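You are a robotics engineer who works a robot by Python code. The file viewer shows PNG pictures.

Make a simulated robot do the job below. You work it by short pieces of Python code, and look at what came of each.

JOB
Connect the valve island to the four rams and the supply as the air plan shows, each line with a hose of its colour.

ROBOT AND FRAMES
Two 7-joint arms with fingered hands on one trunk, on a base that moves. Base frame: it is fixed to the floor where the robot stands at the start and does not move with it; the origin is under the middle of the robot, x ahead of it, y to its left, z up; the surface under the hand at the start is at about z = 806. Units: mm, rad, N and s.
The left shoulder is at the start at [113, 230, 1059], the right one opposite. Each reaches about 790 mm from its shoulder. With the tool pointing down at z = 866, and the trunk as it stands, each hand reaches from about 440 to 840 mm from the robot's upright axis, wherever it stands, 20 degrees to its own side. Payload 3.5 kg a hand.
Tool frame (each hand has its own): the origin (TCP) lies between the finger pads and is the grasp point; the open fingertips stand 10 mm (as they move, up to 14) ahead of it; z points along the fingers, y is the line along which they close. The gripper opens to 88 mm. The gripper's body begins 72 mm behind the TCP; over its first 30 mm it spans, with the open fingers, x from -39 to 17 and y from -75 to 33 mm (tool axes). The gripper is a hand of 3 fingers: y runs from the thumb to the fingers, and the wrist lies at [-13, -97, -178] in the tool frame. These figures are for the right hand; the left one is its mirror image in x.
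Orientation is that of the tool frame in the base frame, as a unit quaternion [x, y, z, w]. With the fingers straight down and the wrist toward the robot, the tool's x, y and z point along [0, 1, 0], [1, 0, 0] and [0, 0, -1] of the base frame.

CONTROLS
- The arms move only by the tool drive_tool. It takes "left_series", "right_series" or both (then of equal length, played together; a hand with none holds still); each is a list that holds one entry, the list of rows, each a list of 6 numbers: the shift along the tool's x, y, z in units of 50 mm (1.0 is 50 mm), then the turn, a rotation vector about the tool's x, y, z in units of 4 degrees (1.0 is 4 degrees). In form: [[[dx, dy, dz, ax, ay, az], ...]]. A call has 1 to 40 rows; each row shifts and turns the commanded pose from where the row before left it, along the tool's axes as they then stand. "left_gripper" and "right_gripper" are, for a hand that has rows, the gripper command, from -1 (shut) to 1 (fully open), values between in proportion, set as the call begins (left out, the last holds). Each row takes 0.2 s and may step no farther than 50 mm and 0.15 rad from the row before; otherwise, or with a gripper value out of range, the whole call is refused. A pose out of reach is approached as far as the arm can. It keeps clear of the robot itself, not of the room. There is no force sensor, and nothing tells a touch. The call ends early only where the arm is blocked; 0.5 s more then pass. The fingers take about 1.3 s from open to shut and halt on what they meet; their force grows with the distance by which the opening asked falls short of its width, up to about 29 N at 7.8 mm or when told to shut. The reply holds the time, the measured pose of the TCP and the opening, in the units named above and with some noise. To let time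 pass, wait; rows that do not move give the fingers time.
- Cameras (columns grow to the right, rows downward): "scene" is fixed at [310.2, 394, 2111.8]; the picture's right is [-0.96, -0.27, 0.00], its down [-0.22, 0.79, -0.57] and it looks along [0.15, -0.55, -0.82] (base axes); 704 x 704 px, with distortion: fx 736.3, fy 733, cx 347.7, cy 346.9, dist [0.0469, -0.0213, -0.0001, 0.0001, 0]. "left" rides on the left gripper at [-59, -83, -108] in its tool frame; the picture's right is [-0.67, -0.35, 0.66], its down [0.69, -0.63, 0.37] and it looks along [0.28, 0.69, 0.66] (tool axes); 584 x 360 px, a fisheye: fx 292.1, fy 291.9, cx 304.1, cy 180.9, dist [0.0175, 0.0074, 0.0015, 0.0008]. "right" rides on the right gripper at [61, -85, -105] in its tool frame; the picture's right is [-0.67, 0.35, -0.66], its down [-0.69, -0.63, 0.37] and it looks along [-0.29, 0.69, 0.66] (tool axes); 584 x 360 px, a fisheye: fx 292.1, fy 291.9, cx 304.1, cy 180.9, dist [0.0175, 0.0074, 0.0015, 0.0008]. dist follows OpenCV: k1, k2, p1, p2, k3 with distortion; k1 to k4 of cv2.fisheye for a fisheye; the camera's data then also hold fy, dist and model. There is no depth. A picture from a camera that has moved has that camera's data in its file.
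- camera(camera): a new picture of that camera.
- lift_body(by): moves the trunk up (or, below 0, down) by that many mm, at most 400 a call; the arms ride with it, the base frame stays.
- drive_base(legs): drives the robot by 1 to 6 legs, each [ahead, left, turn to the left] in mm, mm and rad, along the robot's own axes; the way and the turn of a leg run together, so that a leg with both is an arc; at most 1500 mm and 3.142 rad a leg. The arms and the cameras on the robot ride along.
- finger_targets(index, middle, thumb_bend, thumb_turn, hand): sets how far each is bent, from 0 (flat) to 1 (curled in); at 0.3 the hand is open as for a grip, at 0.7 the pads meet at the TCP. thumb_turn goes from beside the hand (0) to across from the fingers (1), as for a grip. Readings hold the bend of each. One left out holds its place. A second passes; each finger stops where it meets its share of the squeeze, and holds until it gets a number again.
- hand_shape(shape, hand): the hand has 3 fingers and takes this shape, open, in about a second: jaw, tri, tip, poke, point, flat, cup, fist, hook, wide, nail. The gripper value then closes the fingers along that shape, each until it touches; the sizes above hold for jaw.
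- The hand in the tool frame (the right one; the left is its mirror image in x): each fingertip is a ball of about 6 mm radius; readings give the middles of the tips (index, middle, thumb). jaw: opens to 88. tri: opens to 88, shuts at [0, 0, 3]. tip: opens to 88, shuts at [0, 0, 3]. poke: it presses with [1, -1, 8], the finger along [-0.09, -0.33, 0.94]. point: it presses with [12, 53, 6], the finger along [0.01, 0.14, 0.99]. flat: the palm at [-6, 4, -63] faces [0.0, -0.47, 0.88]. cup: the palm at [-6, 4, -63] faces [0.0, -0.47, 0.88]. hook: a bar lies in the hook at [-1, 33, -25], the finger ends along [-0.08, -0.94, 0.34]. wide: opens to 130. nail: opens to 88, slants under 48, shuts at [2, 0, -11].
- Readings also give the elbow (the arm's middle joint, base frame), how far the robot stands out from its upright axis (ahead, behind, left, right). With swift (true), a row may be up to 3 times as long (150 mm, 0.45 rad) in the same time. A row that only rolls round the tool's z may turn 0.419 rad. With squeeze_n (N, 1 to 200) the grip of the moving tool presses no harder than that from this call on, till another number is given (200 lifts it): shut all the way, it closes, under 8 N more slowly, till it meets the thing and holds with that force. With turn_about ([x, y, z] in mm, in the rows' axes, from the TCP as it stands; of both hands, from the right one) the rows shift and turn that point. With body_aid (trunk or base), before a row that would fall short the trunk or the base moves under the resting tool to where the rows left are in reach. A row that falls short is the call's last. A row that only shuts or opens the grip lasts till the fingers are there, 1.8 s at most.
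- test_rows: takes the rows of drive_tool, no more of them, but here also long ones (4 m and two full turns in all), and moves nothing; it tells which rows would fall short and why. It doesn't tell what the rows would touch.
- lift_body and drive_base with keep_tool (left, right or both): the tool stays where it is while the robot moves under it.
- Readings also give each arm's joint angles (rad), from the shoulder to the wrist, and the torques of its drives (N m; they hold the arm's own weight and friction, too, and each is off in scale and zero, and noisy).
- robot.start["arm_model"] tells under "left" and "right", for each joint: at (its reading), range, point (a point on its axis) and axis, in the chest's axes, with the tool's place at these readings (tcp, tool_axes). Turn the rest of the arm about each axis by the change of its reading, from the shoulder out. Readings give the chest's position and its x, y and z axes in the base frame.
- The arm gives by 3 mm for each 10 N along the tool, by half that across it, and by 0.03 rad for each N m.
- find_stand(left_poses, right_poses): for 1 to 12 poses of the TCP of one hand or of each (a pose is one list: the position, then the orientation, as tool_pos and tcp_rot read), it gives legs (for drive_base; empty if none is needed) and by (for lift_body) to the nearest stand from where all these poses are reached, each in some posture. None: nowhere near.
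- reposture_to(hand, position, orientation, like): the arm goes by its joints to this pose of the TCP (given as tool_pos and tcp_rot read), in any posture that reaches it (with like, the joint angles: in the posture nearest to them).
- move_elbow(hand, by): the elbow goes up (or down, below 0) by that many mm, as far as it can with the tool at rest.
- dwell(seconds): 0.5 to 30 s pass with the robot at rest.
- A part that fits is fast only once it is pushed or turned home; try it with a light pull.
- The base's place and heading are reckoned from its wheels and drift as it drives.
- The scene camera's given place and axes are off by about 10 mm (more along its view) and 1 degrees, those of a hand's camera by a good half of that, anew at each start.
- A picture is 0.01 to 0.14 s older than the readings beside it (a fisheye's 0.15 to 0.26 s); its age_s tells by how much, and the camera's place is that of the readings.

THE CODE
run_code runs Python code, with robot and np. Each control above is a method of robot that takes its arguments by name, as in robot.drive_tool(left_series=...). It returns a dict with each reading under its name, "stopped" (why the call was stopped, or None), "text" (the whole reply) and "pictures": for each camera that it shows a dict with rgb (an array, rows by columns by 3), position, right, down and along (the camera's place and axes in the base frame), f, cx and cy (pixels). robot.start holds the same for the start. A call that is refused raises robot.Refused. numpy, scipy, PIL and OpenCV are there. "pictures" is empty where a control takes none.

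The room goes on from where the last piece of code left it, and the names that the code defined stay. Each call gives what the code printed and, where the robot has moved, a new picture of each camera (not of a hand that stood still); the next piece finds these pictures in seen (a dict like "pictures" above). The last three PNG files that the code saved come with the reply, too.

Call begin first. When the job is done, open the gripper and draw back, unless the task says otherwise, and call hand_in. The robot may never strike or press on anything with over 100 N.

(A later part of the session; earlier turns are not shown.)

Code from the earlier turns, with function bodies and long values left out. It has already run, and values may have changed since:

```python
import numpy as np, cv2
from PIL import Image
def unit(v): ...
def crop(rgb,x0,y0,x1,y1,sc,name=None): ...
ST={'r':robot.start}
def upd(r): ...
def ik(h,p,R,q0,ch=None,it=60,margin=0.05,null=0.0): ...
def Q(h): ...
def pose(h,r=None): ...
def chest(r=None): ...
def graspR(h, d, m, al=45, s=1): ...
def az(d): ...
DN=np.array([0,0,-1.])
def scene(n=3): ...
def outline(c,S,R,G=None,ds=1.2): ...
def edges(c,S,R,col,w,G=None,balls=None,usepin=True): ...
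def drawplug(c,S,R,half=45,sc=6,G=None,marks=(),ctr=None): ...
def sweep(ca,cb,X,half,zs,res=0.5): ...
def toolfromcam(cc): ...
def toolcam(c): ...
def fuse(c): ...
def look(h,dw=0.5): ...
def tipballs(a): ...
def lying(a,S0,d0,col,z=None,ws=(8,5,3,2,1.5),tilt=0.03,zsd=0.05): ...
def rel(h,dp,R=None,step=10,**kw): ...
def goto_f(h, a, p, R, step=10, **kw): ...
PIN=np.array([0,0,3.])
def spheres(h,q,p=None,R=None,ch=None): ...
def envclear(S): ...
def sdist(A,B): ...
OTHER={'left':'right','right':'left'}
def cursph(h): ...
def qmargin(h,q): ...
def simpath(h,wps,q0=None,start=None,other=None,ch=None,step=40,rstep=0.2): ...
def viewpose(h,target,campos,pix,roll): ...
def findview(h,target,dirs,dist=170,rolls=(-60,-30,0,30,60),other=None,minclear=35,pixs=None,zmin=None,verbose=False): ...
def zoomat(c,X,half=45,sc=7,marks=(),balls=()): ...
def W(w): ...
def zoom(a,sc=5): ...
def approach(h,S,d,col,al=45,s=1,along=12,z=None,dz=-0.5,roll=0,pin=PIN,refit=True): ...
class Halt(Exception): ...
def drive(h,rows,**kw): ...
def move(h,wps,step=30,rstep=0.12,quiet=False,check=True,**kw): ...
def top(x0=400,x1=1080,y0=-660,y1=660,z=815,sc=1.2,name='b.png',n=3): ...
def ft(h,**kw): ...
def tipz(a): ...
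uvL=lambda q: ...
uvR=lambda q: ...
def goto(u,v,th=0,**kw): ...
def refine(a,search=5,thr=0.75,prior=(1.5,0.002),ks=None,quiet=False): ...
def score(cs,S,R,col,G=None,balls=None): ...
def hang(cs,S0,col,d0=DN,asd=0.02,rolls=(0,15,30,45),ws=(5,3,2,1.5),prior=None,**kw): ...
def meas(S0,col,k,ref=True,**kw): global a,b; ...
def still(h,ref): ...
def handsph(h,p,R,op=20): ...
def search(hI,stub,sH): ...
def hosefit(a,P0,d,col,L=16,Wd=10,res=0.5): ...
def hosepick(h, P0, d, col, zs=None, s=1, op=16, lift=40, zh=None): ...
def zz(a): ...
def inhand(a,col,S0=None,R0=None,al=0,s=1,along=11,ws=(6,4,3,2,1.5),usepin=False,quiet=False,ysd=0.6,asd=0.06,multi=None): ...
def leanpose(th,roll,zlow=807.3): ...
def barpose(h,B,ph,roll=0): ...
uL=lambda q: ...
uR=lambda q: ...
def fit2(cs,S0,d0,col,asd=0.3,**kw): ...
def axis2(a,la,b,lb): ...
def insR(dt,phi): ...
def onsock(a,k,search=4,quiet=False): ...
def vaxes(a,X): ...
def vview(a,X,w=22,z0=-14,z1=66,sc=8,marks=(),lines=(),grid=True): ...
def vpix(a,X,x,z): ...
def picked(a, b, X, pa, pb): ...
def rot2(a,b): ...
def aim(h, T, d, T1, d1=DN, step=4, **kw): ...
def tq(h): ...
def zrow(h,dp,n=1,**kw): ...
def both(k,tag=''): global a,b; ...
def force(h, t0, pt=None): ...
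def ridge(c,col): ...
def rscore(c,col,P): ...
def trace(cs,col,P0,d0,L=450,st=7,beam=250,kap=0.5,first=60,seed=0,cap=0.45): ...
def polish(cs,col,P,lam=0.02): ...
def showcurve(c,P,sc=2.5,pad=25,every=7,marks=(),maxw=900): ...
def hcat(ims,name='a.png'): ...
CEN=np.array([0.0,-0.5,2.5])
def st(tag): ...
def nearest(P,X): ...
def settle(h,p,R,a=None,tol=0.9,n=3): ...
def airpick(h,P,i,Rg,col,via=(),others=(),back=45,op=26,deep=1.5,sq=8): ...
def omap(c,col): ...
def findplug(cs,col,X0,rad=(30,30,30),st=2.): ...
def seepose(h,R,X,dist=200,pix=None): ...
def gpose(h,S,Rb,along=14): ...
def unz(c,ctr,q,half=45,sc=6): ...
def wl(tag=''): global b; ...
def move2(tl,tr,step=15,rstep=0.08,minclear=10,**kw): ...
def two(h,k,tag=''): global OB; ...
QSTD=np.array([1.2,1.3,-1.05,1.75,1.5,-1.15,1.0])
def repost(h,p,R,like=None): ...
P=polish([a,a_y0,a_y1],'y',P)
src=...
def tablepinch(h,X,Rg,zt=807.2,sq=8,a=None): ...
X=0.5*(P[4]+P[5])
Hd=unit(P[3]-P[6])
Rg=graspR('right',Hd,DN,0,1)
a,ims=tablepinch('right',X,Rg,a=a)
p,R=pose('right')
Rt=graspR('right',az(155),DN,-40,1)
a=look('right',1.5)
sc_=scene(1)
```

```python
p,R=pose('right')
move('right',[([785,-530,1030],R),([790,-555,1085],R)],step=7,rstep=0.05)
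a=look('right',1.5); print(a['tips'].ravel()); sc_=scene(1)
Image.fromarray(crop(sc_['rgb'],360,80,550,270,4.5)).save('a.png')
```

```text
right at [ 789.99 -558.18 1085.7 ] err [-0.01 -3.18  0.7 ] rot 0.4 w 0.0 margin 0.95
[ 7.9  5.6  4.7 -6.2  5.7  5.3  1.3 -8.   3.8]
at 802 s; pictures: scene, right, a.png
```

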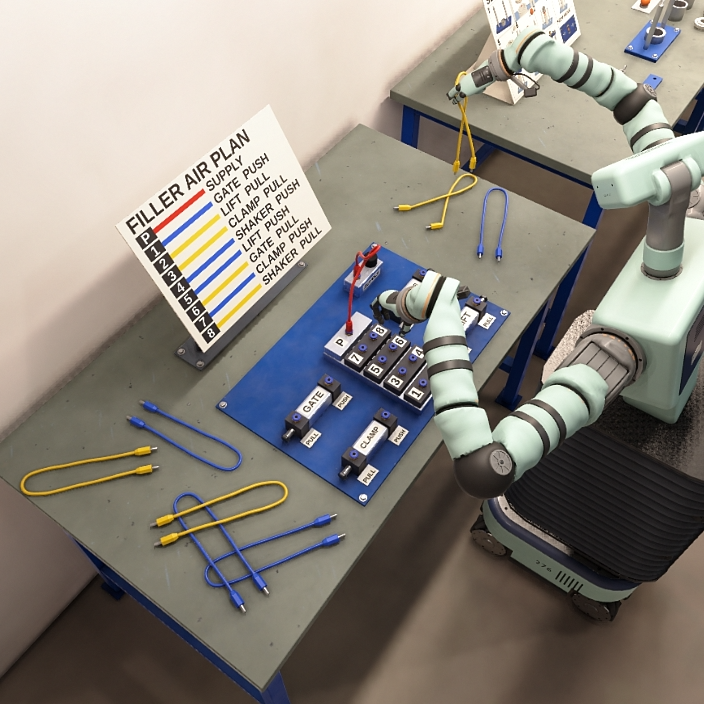

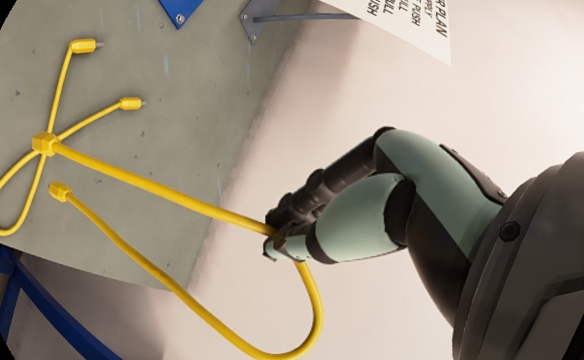

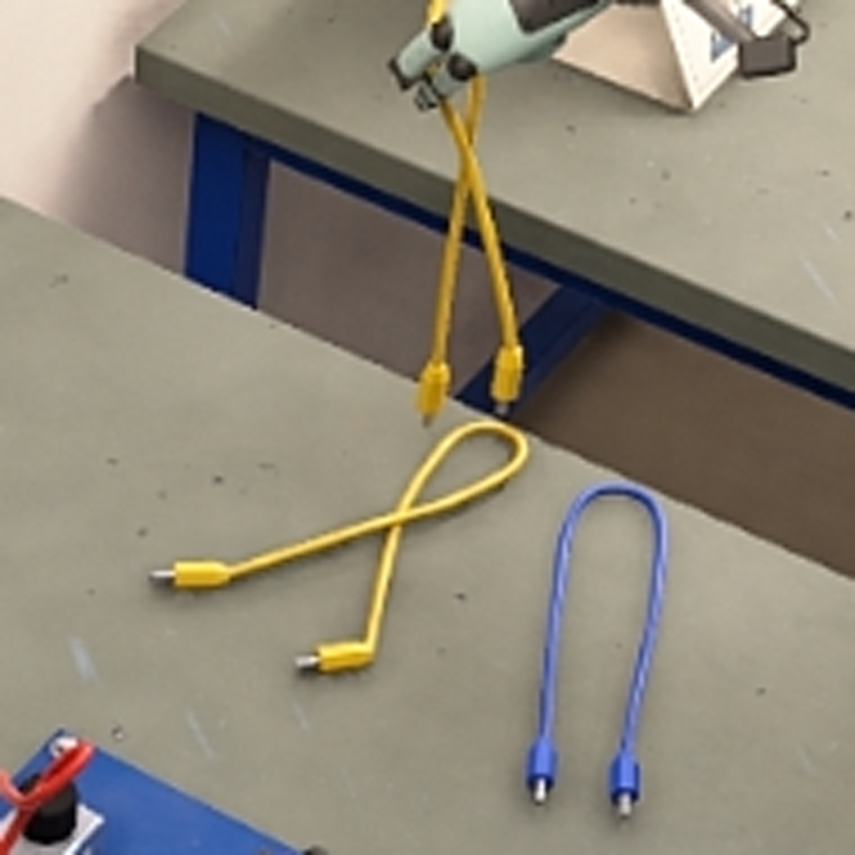

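```python
p,R=pose('right'); move('right',[([700,-540,1070],R)],step=15,quiet=True)
r=upd(robot.lift_body(by=100)); print(r['stopped'],chest()[0],pose('left')[0],pose('right')[0])
goto(124,-150,0)
move('left',[([600,80,1050],None)],step=30)
p,R=pose('right'); move('right',[([640,-300,1140],R)],step=15)
a=look('right',1.5); b=look('left'); sc_=scene(1); br=refine(b); print(a['tips'].ravel())
P=trace([sc_,a,b],'y',a['fp']+a['fR']@[12,0,7],a['fR']@[0.9,0,0.4],L=170,first=30); print(P[::3].round(0))
hcat([showcurve(sc_,P),showcurve(a,P),showcurve(b,P)])
```

```text
None [ 132.75 -293.26 1157.3 ] [ 577.71   25.96 1109.  ] [ 702.17 -540.14 1169.  ]
base (array([ 125. , -149.3]), np.float64(0.3741808698978984)) None
left at [ 602.33   79.85 1051.8 ] err [ 2.33 -0.15  1.8 ] rot 0.2 w 34.7 margin 0.06
right at [ 641.26 -298.67 1141.4 ] err [1.26 1.33 1.4 ] rot 0.1 w 0.0 margin 0.36
left refine [('1', 0.86), ('2', 0.88), ('3', 0.91), ('4', 0.92), ('5', 0.92), ('6', 0.92), ('7', 0.91), ('8', 0.91), ('Gs', 0.89), ('Gl', 0.85), ('Cs', 0.9), ('Ss', 0.85)] [ 1.88  0.57 -0.52] 0.12
[ 7.9  5.6  4.7 -6.2  5.7  5.3  0.4 -7.7  4.1]
[[ 635. -298. 1128.]
 [ 623. -300. 1111.]
 [ 614. -300. 1093.]
 [ 604. -299. 1074.]
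 [ 596. -299. 1055.]
 [ 589. -300. 1035.]
 [ 580. -300. 1016.]
 [ 576. -301.  995.]
 [ 574. -303.  975.]]
at 816 s; pictures: scene, right, left, a.png
```

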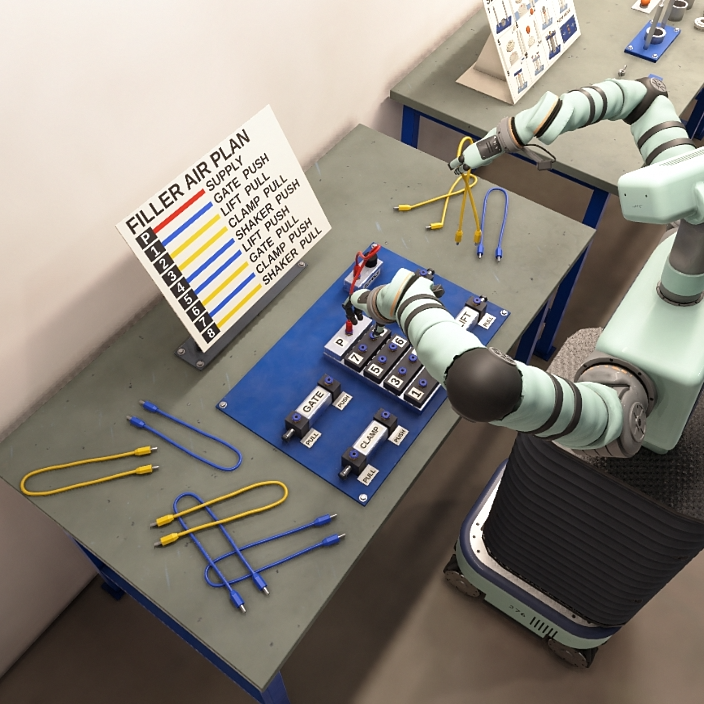

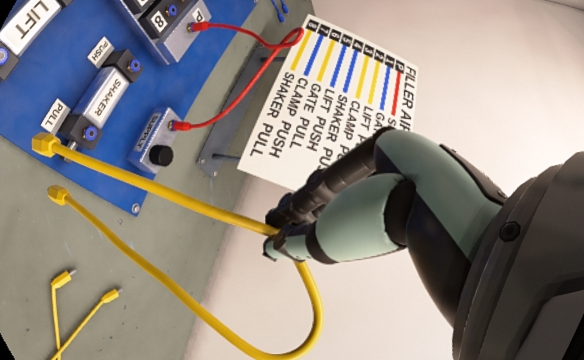

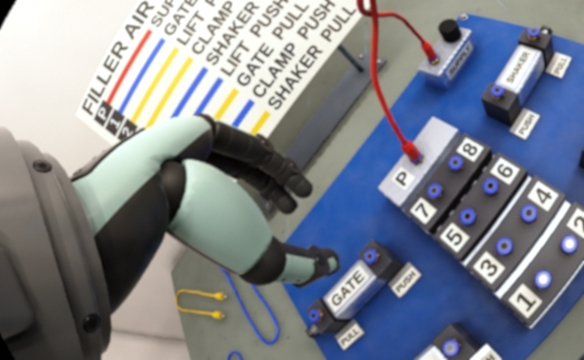

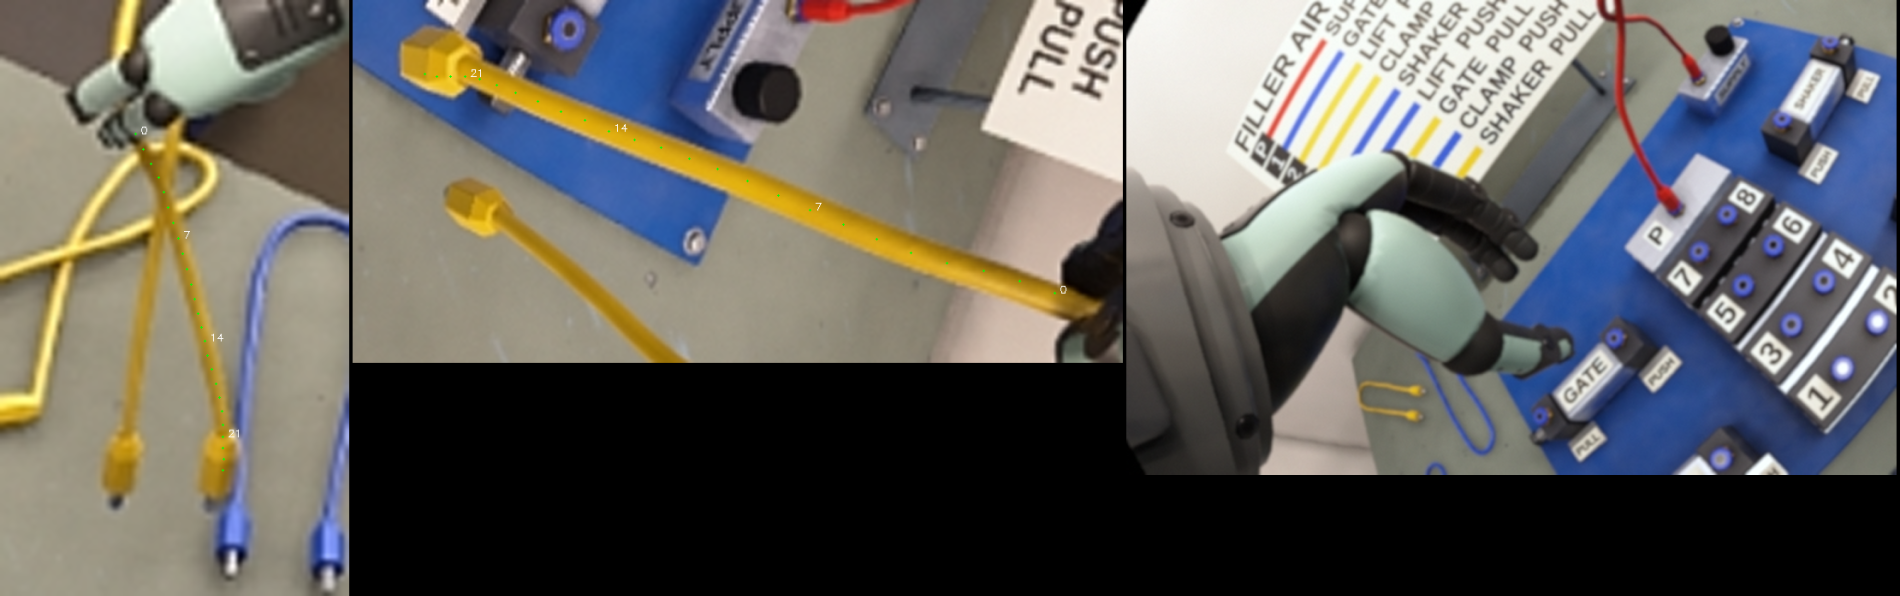

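```python
P=polish([sc_,a],'y',P[:21]); print(Q('left'),Q('right'))
O=cursph('right'); out=[]
for i in [4,5]:
  Hd=unit(P[i+2]-P[i-2])
  for psi in [-20,-35,-50,-65]:
    for al in [0,15,30]:
        Rg=graspR('left',Hd,az(psi),al,1); pg=P[i]-Rg@[0,0,1.5]
        q,e,er=ik('left',pg,Rg,QSTD,it=60,null=0.2); S=spheres('left',q,pg,Rg)
        print(i,psi,al,'err %.0f'%e,'other %.0f body %.0f env %.0f'%(sdist(S,O),sdist(S[3:],O[3:]),envclear(S).min()),q,round(qmargin('left',q),2))
```

```text
[-0.5   2.5   0.63  2.07  1.73 -0.68  1.22] [ 1.46  1.23 -0.83  2.15  1.58 -1.46  0.38]
4 -20 0 err 0 other 19 body 20 env 197 [ 1.63  0.62 -1.27  1.89  0.61 -0.63  0.23] 0.63
4 -20 15 err 0 other 6 body 6 env 232 [ 1.71  0.62 -1.24  1.76  1.26 -0.6  -0.17] 0.75
4 -20 30 err 0 other -15 body -15 env 232 [ 1.6   0.49 -0.99  1.56  1.77 -0.97 -0.44] 0.89
4 -35 0 err 0 other 19 body 26 env 179 [ 1.6   0.68 -1.33  1.79  0.39 -0.11  0.15] 0.72
4 -35 15 err 0 other 6 body 6 env 213 [ 2.04  0.67 -1.79  1.66  0.82  0.27  0.05] 0.77
4 -35 30 err 0 other -16 body -16 env 193 [ 1.42  0.38 -0.74  1.44  2.02 -1.14 -0.88] 0.78
4 -50 0 err 0 other 21 body 31 env 165 [ 1.53  0.65 -1.31  1.61  0.13  0.37  0.11] 0.9
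4 -50 15 err 0 other 11 body 11 env 197 [ 1.89  0.64 -1.7   1.48  0.36  0.65  0.14] 0.86
4 -50 30 err 0 other -9 body -9 env 151 [ 1.32  0.19 -0.46  1.24  2.2  -1.5  -1.11] 0.59
4 -65 0 err 0 other 23 body 31 env 144 [ 1.47  0.56 -1.25  1.37 -0.09  0.84  0.02] 0.96
4 -65 15 err 0 other 13 body 16 env 168 [ 1.75  0.55 -1.57  1.23  0.03  1.06  0.1 ] 0.95
4 -65 30 err 0 other -5 body 1 env 141 [ 1.35  0.03 -0.22  0.97  2.37 -1.87 -1.25] 0.43
5 -20 0 err 0 other 26 body 27 env 192 [ 1.63  0.61 -1.28  1.9   0.61 -0.66  0.22] 0.62
5 -20 15 err 0 other 12 body 12 env 226 [ 1.7   0.61 -1.24  1.77  1.24 -0.64 -0.15] 0.74
5 -20 30 err 0 other -9 body -9 env 226 [ 1.61  0.49 -1.01  1.58  1.75 -0.97 -0.42] 0.89
5 -35 0 err 0 other 27 body 32 env 175 [ 1.61  0.68 -1.34  1.8   0.41 -0.13  0.12] 0.71
5 -35 15 err 0 other 11 body 11 env 209 [ 2.05  0.67 -1.8   1.67  0.84  0.25  0.02] 0.76
5 -35 30 err 0 other -11 body -11 env 196 [ 1.43  0.39 -0.77  1.46  2.01 -1.13 -0.87] 0.79
5 -50 0 err 0 other 28 body 36 env 162 [ 1.55  0.66 -1.34  1.62  0.14  0.37  0.09] 0.89
5 -50 15 err 0 other 15 body 15 env 195 [ 1.91  0.64 -1.72  1.49  0.36  0.64  0.14] 0.84
5 -50 30 err 0 other -5 body -5 env 151 [ 1.32  0.2  -0.49  1.26  2.2  -1.49 -1.11] 0.6
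5 -65 0 err 0 other 30 body 38 env 141 [ 1.48  0.56 -1.28  1.38 -0.08  0.84  0.  ] 0.97
5 -65 15 err 0 other 16 body 22 env 170 [ 1.76  0.55 -1.58  1.24  0.02  1.05  0.1 ] 0.95
5 -65 30 err 0 other -3 body 4 env 144 [ 1.34  0.04 -0.25  0.99  2.37 -1.87 -1.25] 0.44
at 816 s; pictures: none, as the robot has not moved
```

```python
i=4; Hd=unit(P[i+2]-P[i-2]); Rg=graspR('left',Hd,az(-24),0,1); pg=P[i]-Rg@[0,0,1.5]
p1=pg+[-20,190,10]
qq=ik('left',p1,Rg,np.array([1.63,0.62,-1.27,1.89,0.61,-0.63,0.23]),null=0.2)[0]; print(qq)
repost('left',p1,Rg,like=qq)
wps=[(pg-40*Rg[:,2]+[0,50,-5],Rg),(pg-38*Rg[:,2],Rg),(pg,Rg)]; print(simpath('left',wps))
move('left',wps[:2],step=20,grip=W(24),squeeze_n=200)
b=look('left'); a=look('right'); P2=polish([a,b],'y',P[:16]); print((P2-P[:16])[::3])
hcat([showcurve(a,P2,marks=[b['fp']]),showcurve(b,P2,marks=[P2[i]])])
```

```text
[ 1.55  1.31 -1.34  2.23  0.65 -0.11 -0.03]
repost left None [ 600.83 -109.97 1115.9 ] [ 1.54  1.32 -1.31  2.25  0.73 -0.13 -0.09] clear 183 118
{'err': 0.0, 'margin': 0.29, 'env': 192.07, 'other': 18.79, 'q': array([ 1.54,  0.62, -1.19,  1.88,  0.69, -0.55,  0.03])}
left at [ 587.84 -281.12 1121.1 ] err [-1.5   0.69 -0.06] rot 0.4 w 23.3 margin 0.47
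[[-1.59 -2.14  1.17]
 [-0.25 -3.06  0.35]
 [-2.59 -2.63  1.38]
 [-1.15 -1.97  0.51]
 [-2.24 -2.23  1.09]
 [-2.38 -2.26  0.91]]
at 824 s; pictures: scene, left, a.png
```

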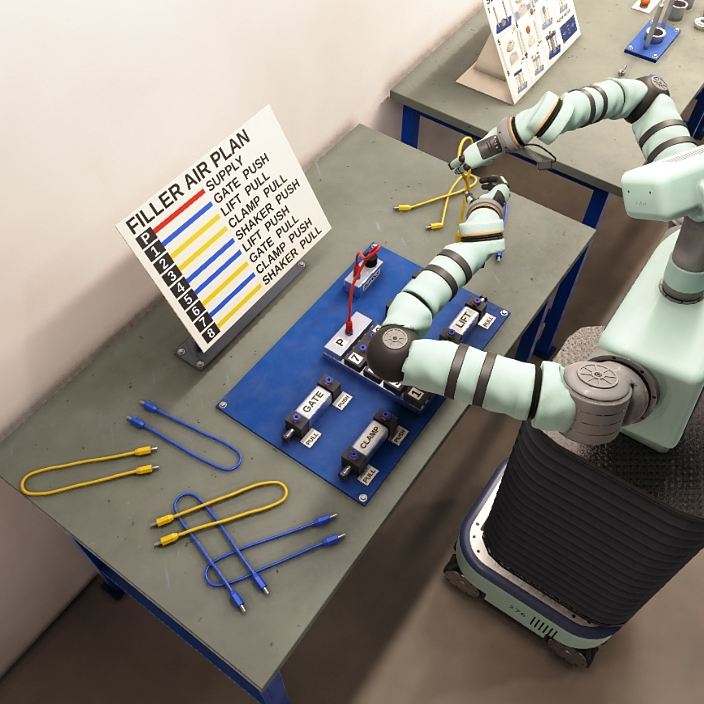

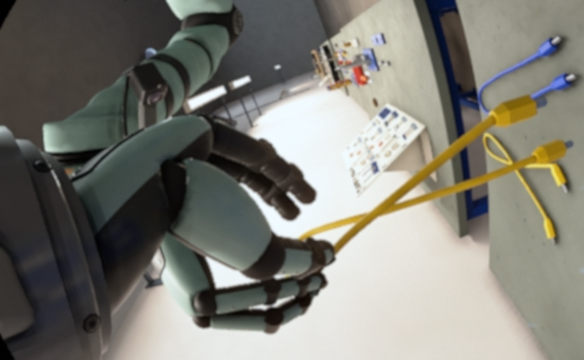

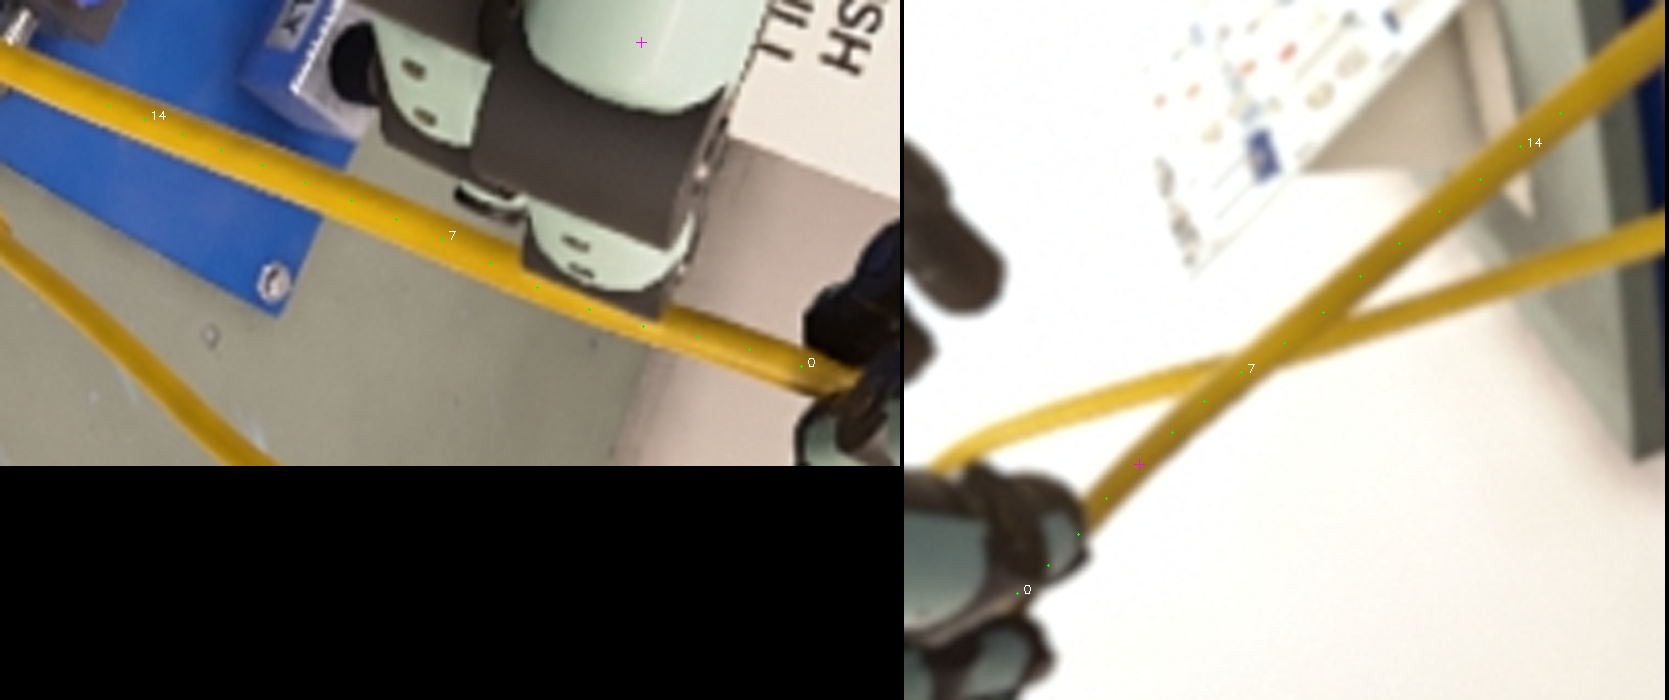

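```python
c=np.polyfit(np.arange(16)[[0,1,5,6,7,8,9,10,11,12]],P2[[0,1,5,6,7,8,9,10,11,12]],2); X=np.array([np.polyval(c[:,j],4) for j in range(3)]); print(X,P2[4])
pg=X-Rg@[0,0,1.5]
goto_f('left',b,pg-3*Rg[:,2],Rg,step=10,quiet=True); b=settle('left',pg,Rg); ims=[zoom(b,4)]
drive('left',[[0]*6],grip=-1,squeeze_n=8); b=look('left'); print(b['tips'].ravel()); ims.append(zoom(b,4))
drive('right',[[0]*6]*2,grip=W(26)); b=look('left',1.0); print(b['tips'].ravel()); ims.append(zoom(b,4))
hcat(ims)
```

```text
[ 619.08 -301.71 1105.49] [ 619.3  -303.13 1105.4 ]
[-10.7   2.7   4.4   4.8   5.5   5.2  -0.8 -11.    4. ]
[-10.7   2.7   4.4   4.7   4.1   5.5  -0.8 -11.    4. ]
at 833 s; pictures: scene, right, left, a.png
```

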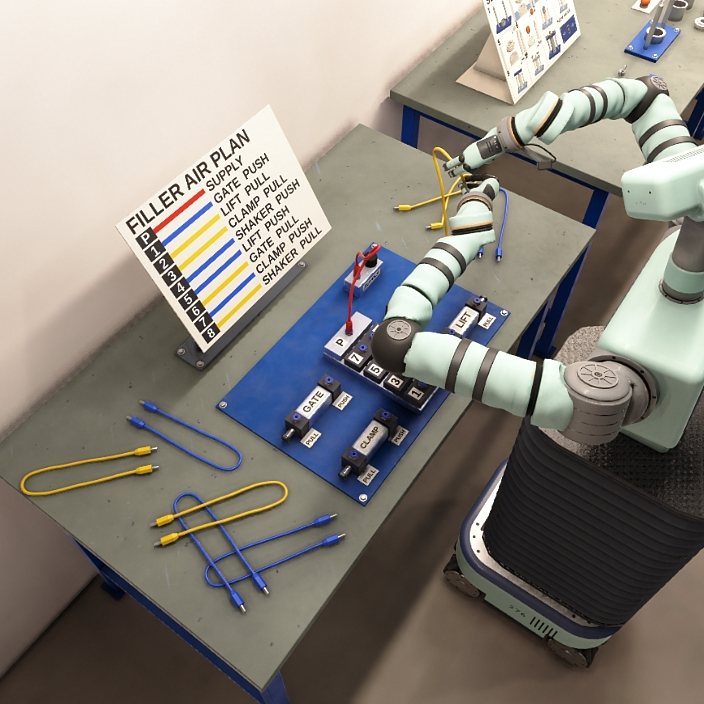

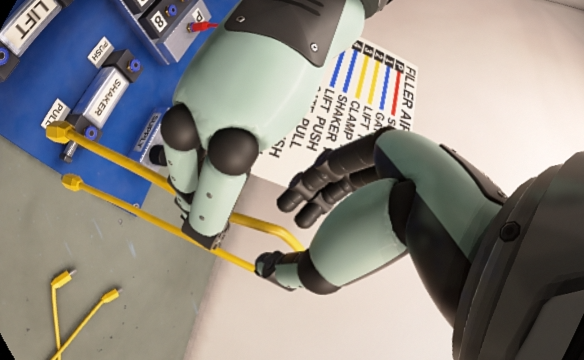

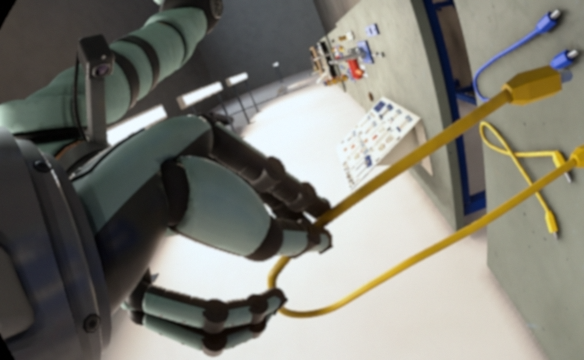

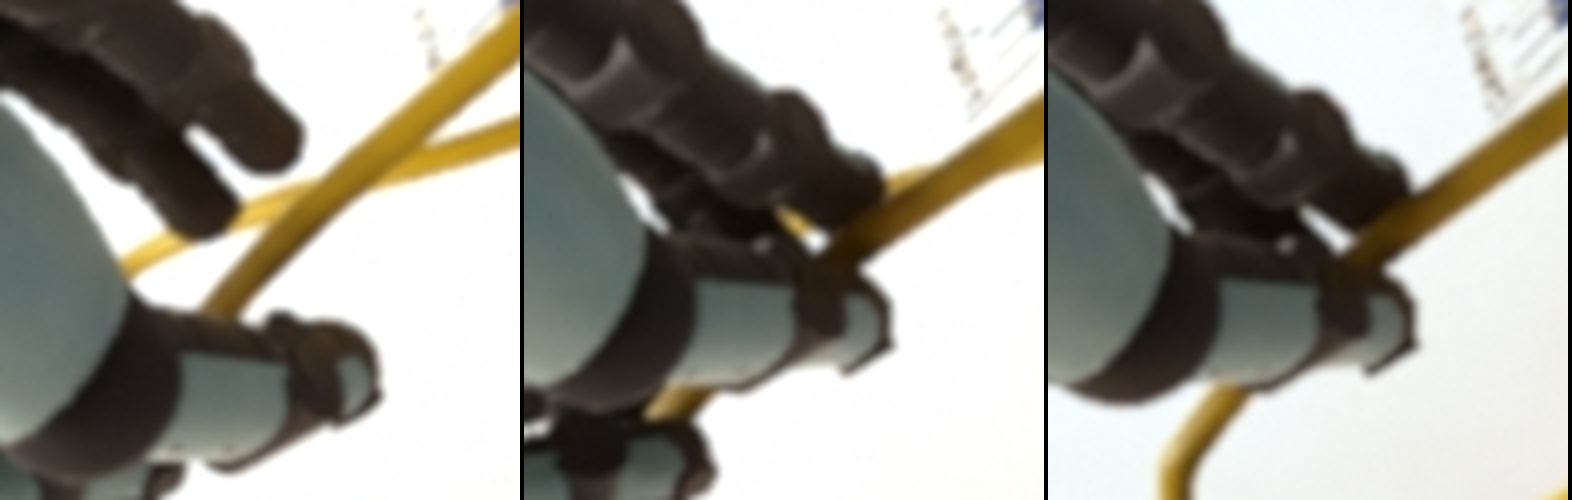

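```python
p,R=pose('right')
psi=0; Rb=graspR('right',DN,az(psi),65,1)
move('right',[(p-45*R[:,2]+[0,-15,5],R),([600,-480,1120],R),([590,-450,1010],Rb)],step=25,grip=W(32),squeeze_n=200)
p,R=pose('left'); dH=unit([-0.05,0.45,-0.9]); RH=graspR('left',dH,az(-20),0,1)
move('left',[([660,-190,1110],RH)],step=12,rstep=0.06)
b=look('left',2.0); a=look('right'); sc_=scene(1); print(b['tips'].ravel())
P=trace([sc_,a,b],'y',b['fp']+b['fR']@[14,-3,2],b['fR']@[1,0,0],L=330,first=30); print(P[::3].round(0))
hcat([showcurve(sc_,P),showcurve(a,P),showcurve(b,P)])
```

```text
right at [ 589.93 -448.94 1009.4 ] err [-0.07  1.06 -0.6 ] rot 0.2 w 30.1 margin 0.47
left at [ 659.92 -187.48 1111.2 ] err [-0.08  2.52  1.2 ] rot 0.5 w 0.0 margin 0.48
[-10.7   2.7   4.4   4.7   4.1   5.5  -2.4 -10.8   4.6]
[[ 666. -191. 1125.]
 [ 668. -204. 1141.]
 [ 670. -222. 1151.]
 [ 672. -242. 1156.]
 [ 672. -263. 1154.]
 [ 678. -274. 1138.]
 [ 679. -271. 1118.]
 [ 678. -259. 1101.]
 [ 674. -245. 1085.]
 [ 669. -232. 1070.]
 [ 666. -218. 1054.]
 [ 665. -211. 1035.]
 [ 665. -206. 1014.]
 [ 666. -207.  993.]
 [ 669. -211.  973.]
 [ 673. -216.  953.]]
at 843 s; pictures: scene, right, left, a.png
```

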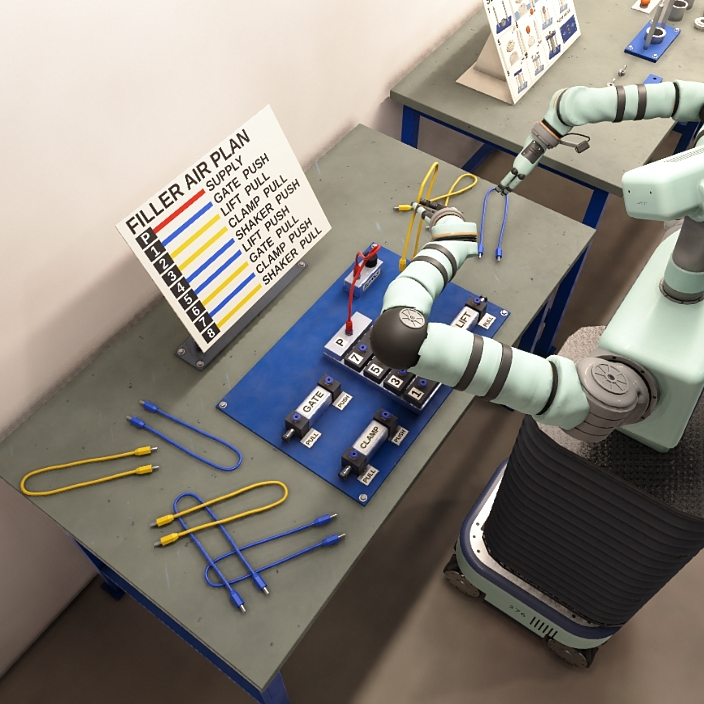

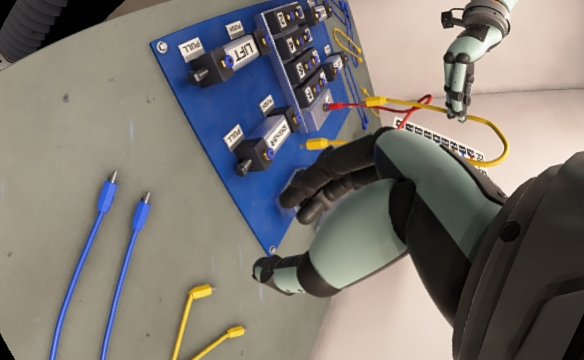

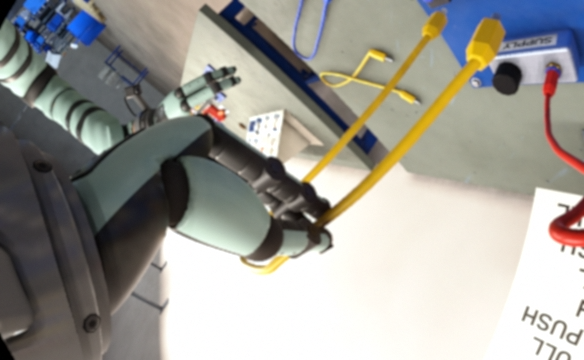

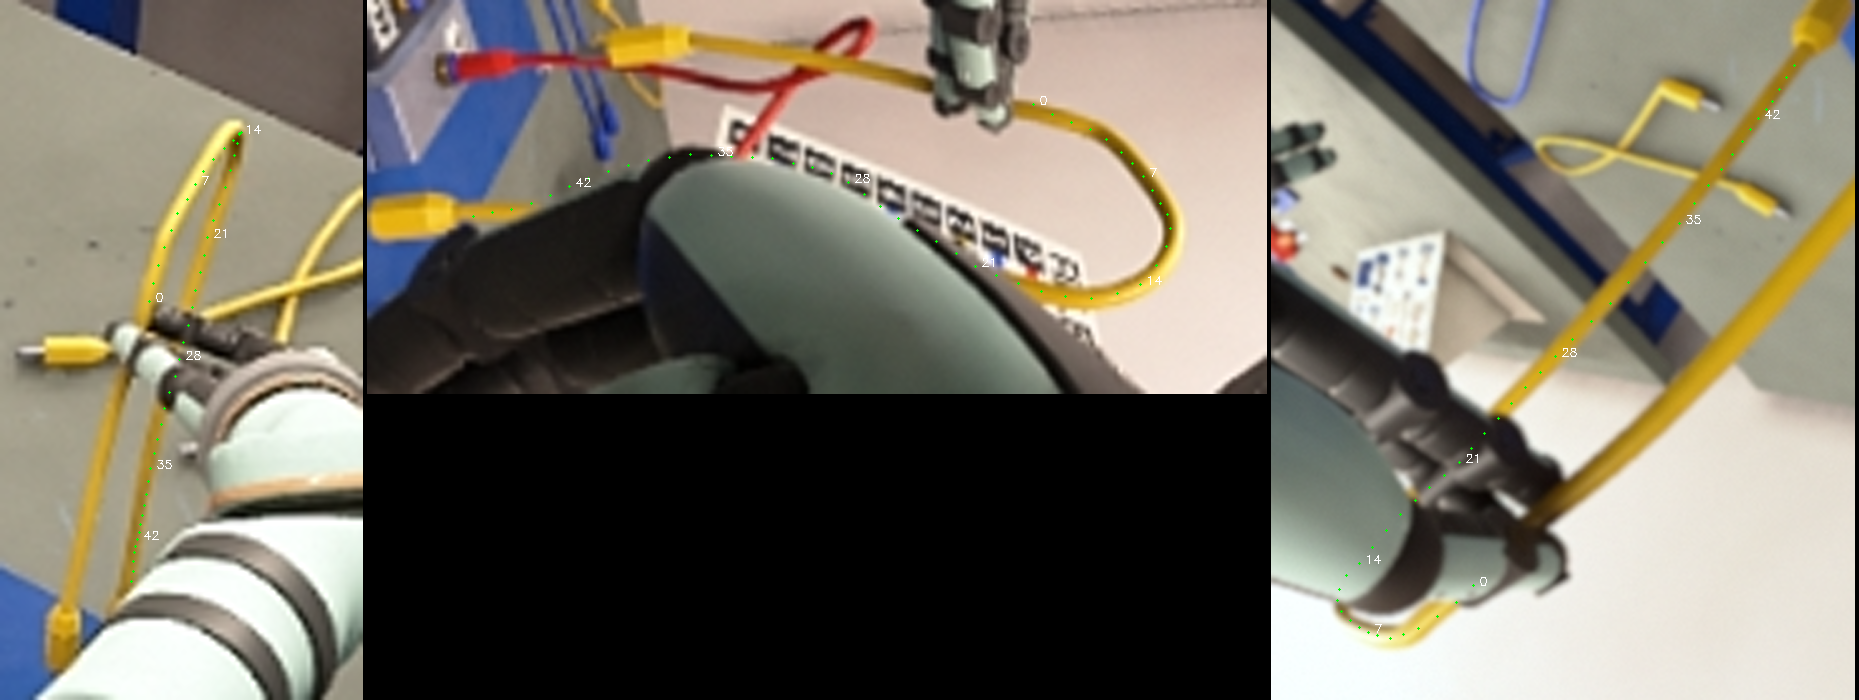

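```python
src='''
def surround(h,S0,psi,col,al=65,along=12.5,rad=(25,25,25),via=(),use_other=True,op=30,usescene=True,dist=200):
    o=OTHER[h]; Rb=graspR(h,DN,az(psi),al,1); S0=np.asarray(S0,float)
    pv=seepose(h,Rb,S0+[0,0,10],dist)-12*az(psi)
    move(h,list(via)+[(pv,Rb)],step=25,grip=W(op),squeeze_n=200,quiet=True)
    c0=look(h,1.0); co=look(o); cs=[c0]+([co] if use_other else [])
    S,s=findplug(cs+([scene(1)] if usescene else []),col,S0,rad); S1,R1,info=hang(cs,S,col)[:3]
    print('found',S,round(s,2),'fit',S1,round(info['rms'],2),info['n']); ims=[drawplug(c,S1,R1,half=38,sc=6) for c in cs]
    if s<0.5 or np.linalg.norm(S1-S)>8: hcat(ims); raise Halt('plug unsure')
    pb=gpose(h,S1,Rb,along); off=pose(h)[0]-c0['fp']
    move(h,[(pb+off-26*az(psi)+[0,0,22],Rb),(pb+off-5*az(psi),Rb)],step=12,quiet=True)
    c1=settle(h,pb,Rb,tol=1.2,n=2); co=still(o,co); cs=[c1]+([co] if use_other else [])
    S2,R2,info=hang(cs,S1,col,balls=tipballs(c1))[:3]; Sm,Rm_,im=hang([c1],S1,col,balls=tipballs(c1))[:3]
    T=lambda S:c1['fR'].T@(S+[0,0,along]-c1['fp'])-CEN
    print('final',S2,round(info['rms'],2),info['n'],'off in tool',T(S2),'mono',T(Sm),round(im['rms'],2))
    hcat(ims+[drawplug(c,S2,R2,half=38 if c is co else 50,sc=6 if c is co else 5) for c in cs])
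    return dict(S=S2,Sm=Sm,Rb=Rb,c=c1,along=along,h=h,psi=psi)
def closeon(G,S=None,sq=14):
    h=G['h']; S=G['S'] if S is None else S; e=gpose(h,S,G['Rb'],G['along'])-G['c']['fp']
    if np.linalg.norm(e)>0.7: zrow(h,e,2)
    drive(h,[[0]*6],grip=-1,squeeze_n=8); c=look(h,0.5); print('8N',ST['r'][h+'_grip_width'],c['tips'].ravel()); ims=[zoom(c,4)]
    drive(h,[[0]*6]*2,grip=-1,squeeze_n=sq)
    for i in range(2):
        c=look(h,1.5); print(ST['r'][h+'_grip_width'],c['tips'].ravel()); ims.append(zoom(c,4))
    hcat(ims); return c
'''
open('lib25.py','w').write(src); exec(src)
S0=np.array([672,-222,905.])
print(simpath('right',[(seepose('right',Rb,S0+[0,0,10],200)-12*az(0),Rb),(gpose('right',S0,Rb),Rb)]))
G=surround('right',S0,0,'y')
```

```text
{'err': 0.0, 'margin': 0.53, 'env': 67.47, 'other': 21.7, 'q': array([ 1.14,  0.86, -1.  ,  1.72,  1.59, -0.99, -0.44])}
found [ 683. -199.  906.] 1.96 fit [ 682.21 -198.67  903.72] 0.19 [68, 51]
Traceback (most recent call last):
  File "code146", line 30, in <module>
    G=surround('right',S0,0,'y')
Halt: sim: {'err': 0.0, 'margin': 0.72, 'env': 64.95, 'other': 3.62, 'q': array([ 1.21,  0.83, -1.08,  1.68,  1.58, -0.95, -0.41])}
at 847 s; pictures: scene, right
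```

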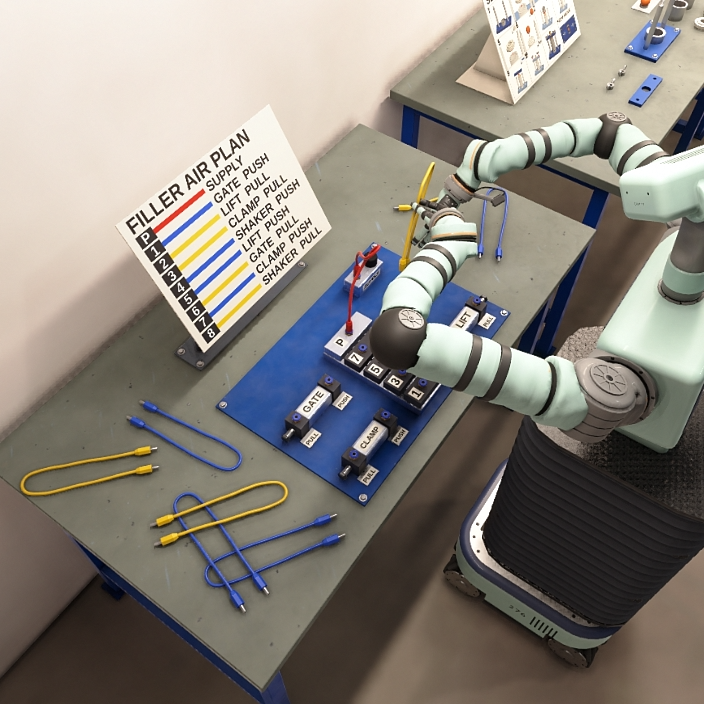

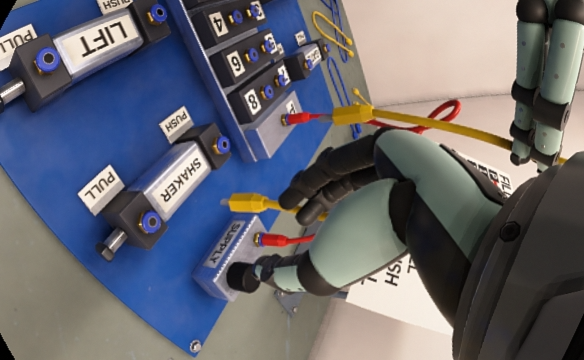

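```python
rel('right',[-50,-90,-10],step=20,quiet=True)
dH=unit([-0.12,-0.03,-1]); RH=graspR('left',dH,az(-25),0,1)
move('left',[([675,-165,1115],RH)],step=12,rstep=0.06)
b=look('left',2.0); a=look('right'); sc_=scene(1); print(b['tips'].ravel())
S,s=findplug([a,b,sc_],'y',[675,-240,920],(50,50,35),st=3); print(S,s)
hcat([zoomat(c,S+[0,0,15],60,4,marks=[S]) for c in [a,b,sc_]])
```

```text
left at [ 675.01 -167.18 1113.  ] err [ 0.01 -2.18 -2.  ] rot 0.4 w 0.0 margin 0.55
[-10.7   2.7   4.4   4.7   4.1   5.5  -0.8 -11.    4.9]
[ 709. -197.  912.] 1.3399743288755417
at 855 s; pictures: scene, right, left, a.png
```

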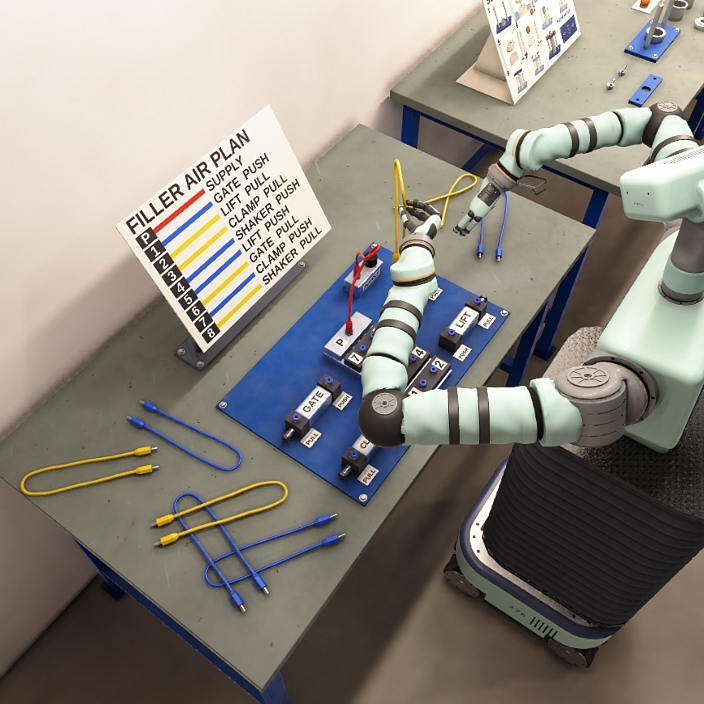

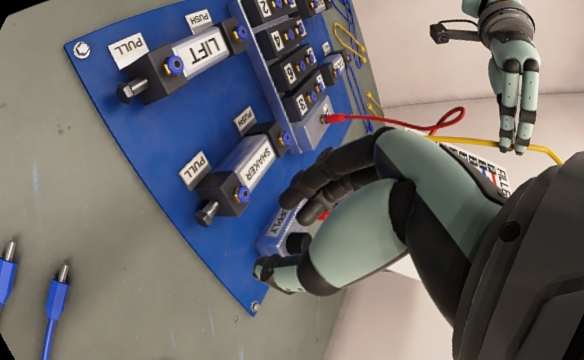

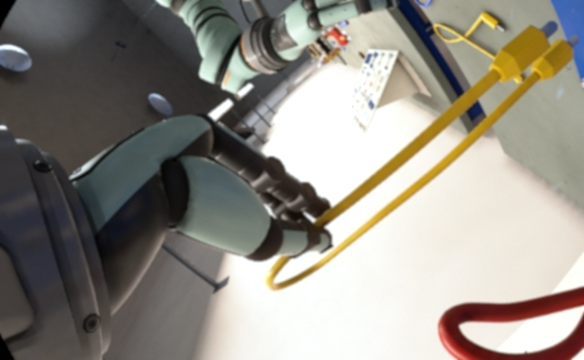

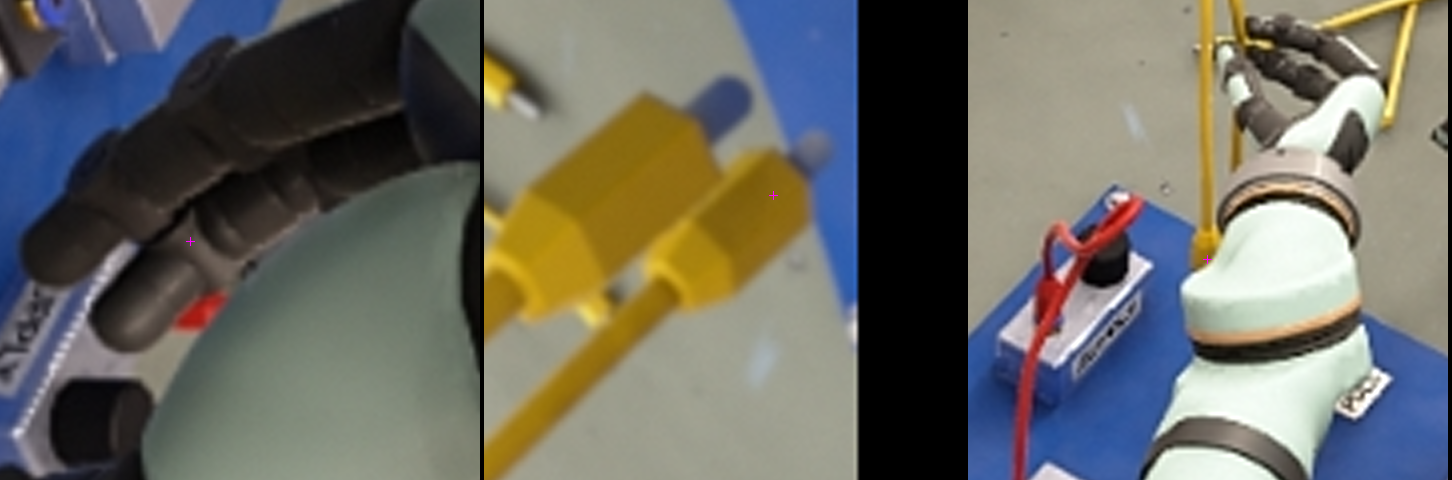

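```python
for psi in [-15,0,15,30]:
    for al in [55,65]:
        Rb=graspR('right',DN,az(psi),al,1); pv=seepose('right',Rb,S+[0,0,10],185,pix=(225,130))-10*az(psi); pb=gpose('right',S,Rb,12.5)
        w0=simpath('right',[(pv,Rb)]); w=simpath('right',[(pb-30*az(psi)+[0,0,5],Rb),(pb,Rb)],q0=w0['q'],start=(pv,Rb))
        print(psi,al,(pv-pb).round(0),w0['other'],w['other'],w['margin'],round(sdist(spheres('right',w['q'],pb,Rb),cursph('left')),0))
```

```text
-15 55 [ 20. -46.  46.] 41.02 27.55 0.67 28.0
-15 65 [ 28. -49.  38.] 51.09 19.48 0.77 19.0
0 55 [ 32. -40.  46.] 54.61 41.43 0.72 44.0
0 65 [ 40. -40.  38.] 60.6 35.09 0.84 37.0
15 55 [ 41. -30.  46.] 64.3 55.32 0.83 56.0
15 65 [ 49. -28.  38.] 68.97 47.29 0.84 47.0
30 55 [ 47. -18.  46.] 71.64 64.26 0.74 64.0
30 65 [ 54. -15.  38.] 72.74 54.58 0.67 55.0
at 855 s; pictures: none, as the robot has not moved
```

```python
src='''
def surround(h,S1,psi,col,al=62,along=12.5,via=(),use_other=True,op=32):
    o=OTHER[h]; Rb=graspR(h,DN,az(psi),al,1); S1=np.asarray(S1,float); pb=gpose(h,S1,Rb,along); m=az(psi)
    move(h,list(via)+[(pb-60*m+[0,0,5],Rb)],step=25,grip=W(op),squeeze_n=200,quiet=True)
    move(h,[(pb-6*m+[0,0,6],Rb)],step=12,quiet=True)
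    c0=look(h,0.8); co=look(o); cs=[c0]+([co] if use_other else [])
    S,s=findplug(cs,col,S1,(10,10,10),st=1.); S2,R2,info=hang(cs,S,col,balls=tipballs(c0))[:3]
    print('found',S,round(s,2),'fit',S2,round(info['rms'],2),info['n']); ims=[drawplug(c0,S2,R2,half=50,sc=4)]
    if s<0.4 or np.linalg.norm(S2-S)>6: hcat(ims+[drawplug(co,S2,R2,half=50,sc=4)]); raise Halt('plug unsure')
    c1=settle(h,gpose(h,S2,Rb,along),Rb,c0,tol=1.2,n=2); co=still(o,co); cs=[c1]+([co] if use_other else [])
    S3,R3,info=hang(cs,S2,col,balls=tipballs(c1))[:3]; Sm,Rm_,im=hang([c1],S2,col,balls=tipballs(c1))[:3]
    T=lambda S:c1['fR'].T@(S+[0,0,along]-c1['fp'])-CEN
    print('final',S3,round(info['rms'],2),info['n'],'off in tool',T(S3),'mono',T(Sm),round(im['rms'],2))
    hcat(ims+[drawplug(c1,S3,R3,half=50,sc=5),drawplug(co,S3,R3,half=38,sc=6)])
    return dict(S=S3,Sm=Sm,Rb=Rb,c=c1,along=along,h=h,psi=psi)
'''
open('lib26.py','w').write(src); exec(src)
S1,R1,info=hang([b,sc_],S,'y')[:3]; print(S1,info['rms'],info['n'])
G=surround('right',S1,12,'y')
```

```text
[ 702.05 -187.26  919.88] 0.3290991577828469 [67, 18]
found [ 702.05 -179.26  925.88] 1.53 fit [ 703.57 -176.82  921.41] 0.3 [90, 39]
final [ 700.08 -181.28  925.17] 0.2 [101, 17] off in tool [ 2.31 -3.4  -4.97] mono [ 2.45 -3.64 -5.36] 0.19
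at 863 s; pictures: scene, right, a.png
```

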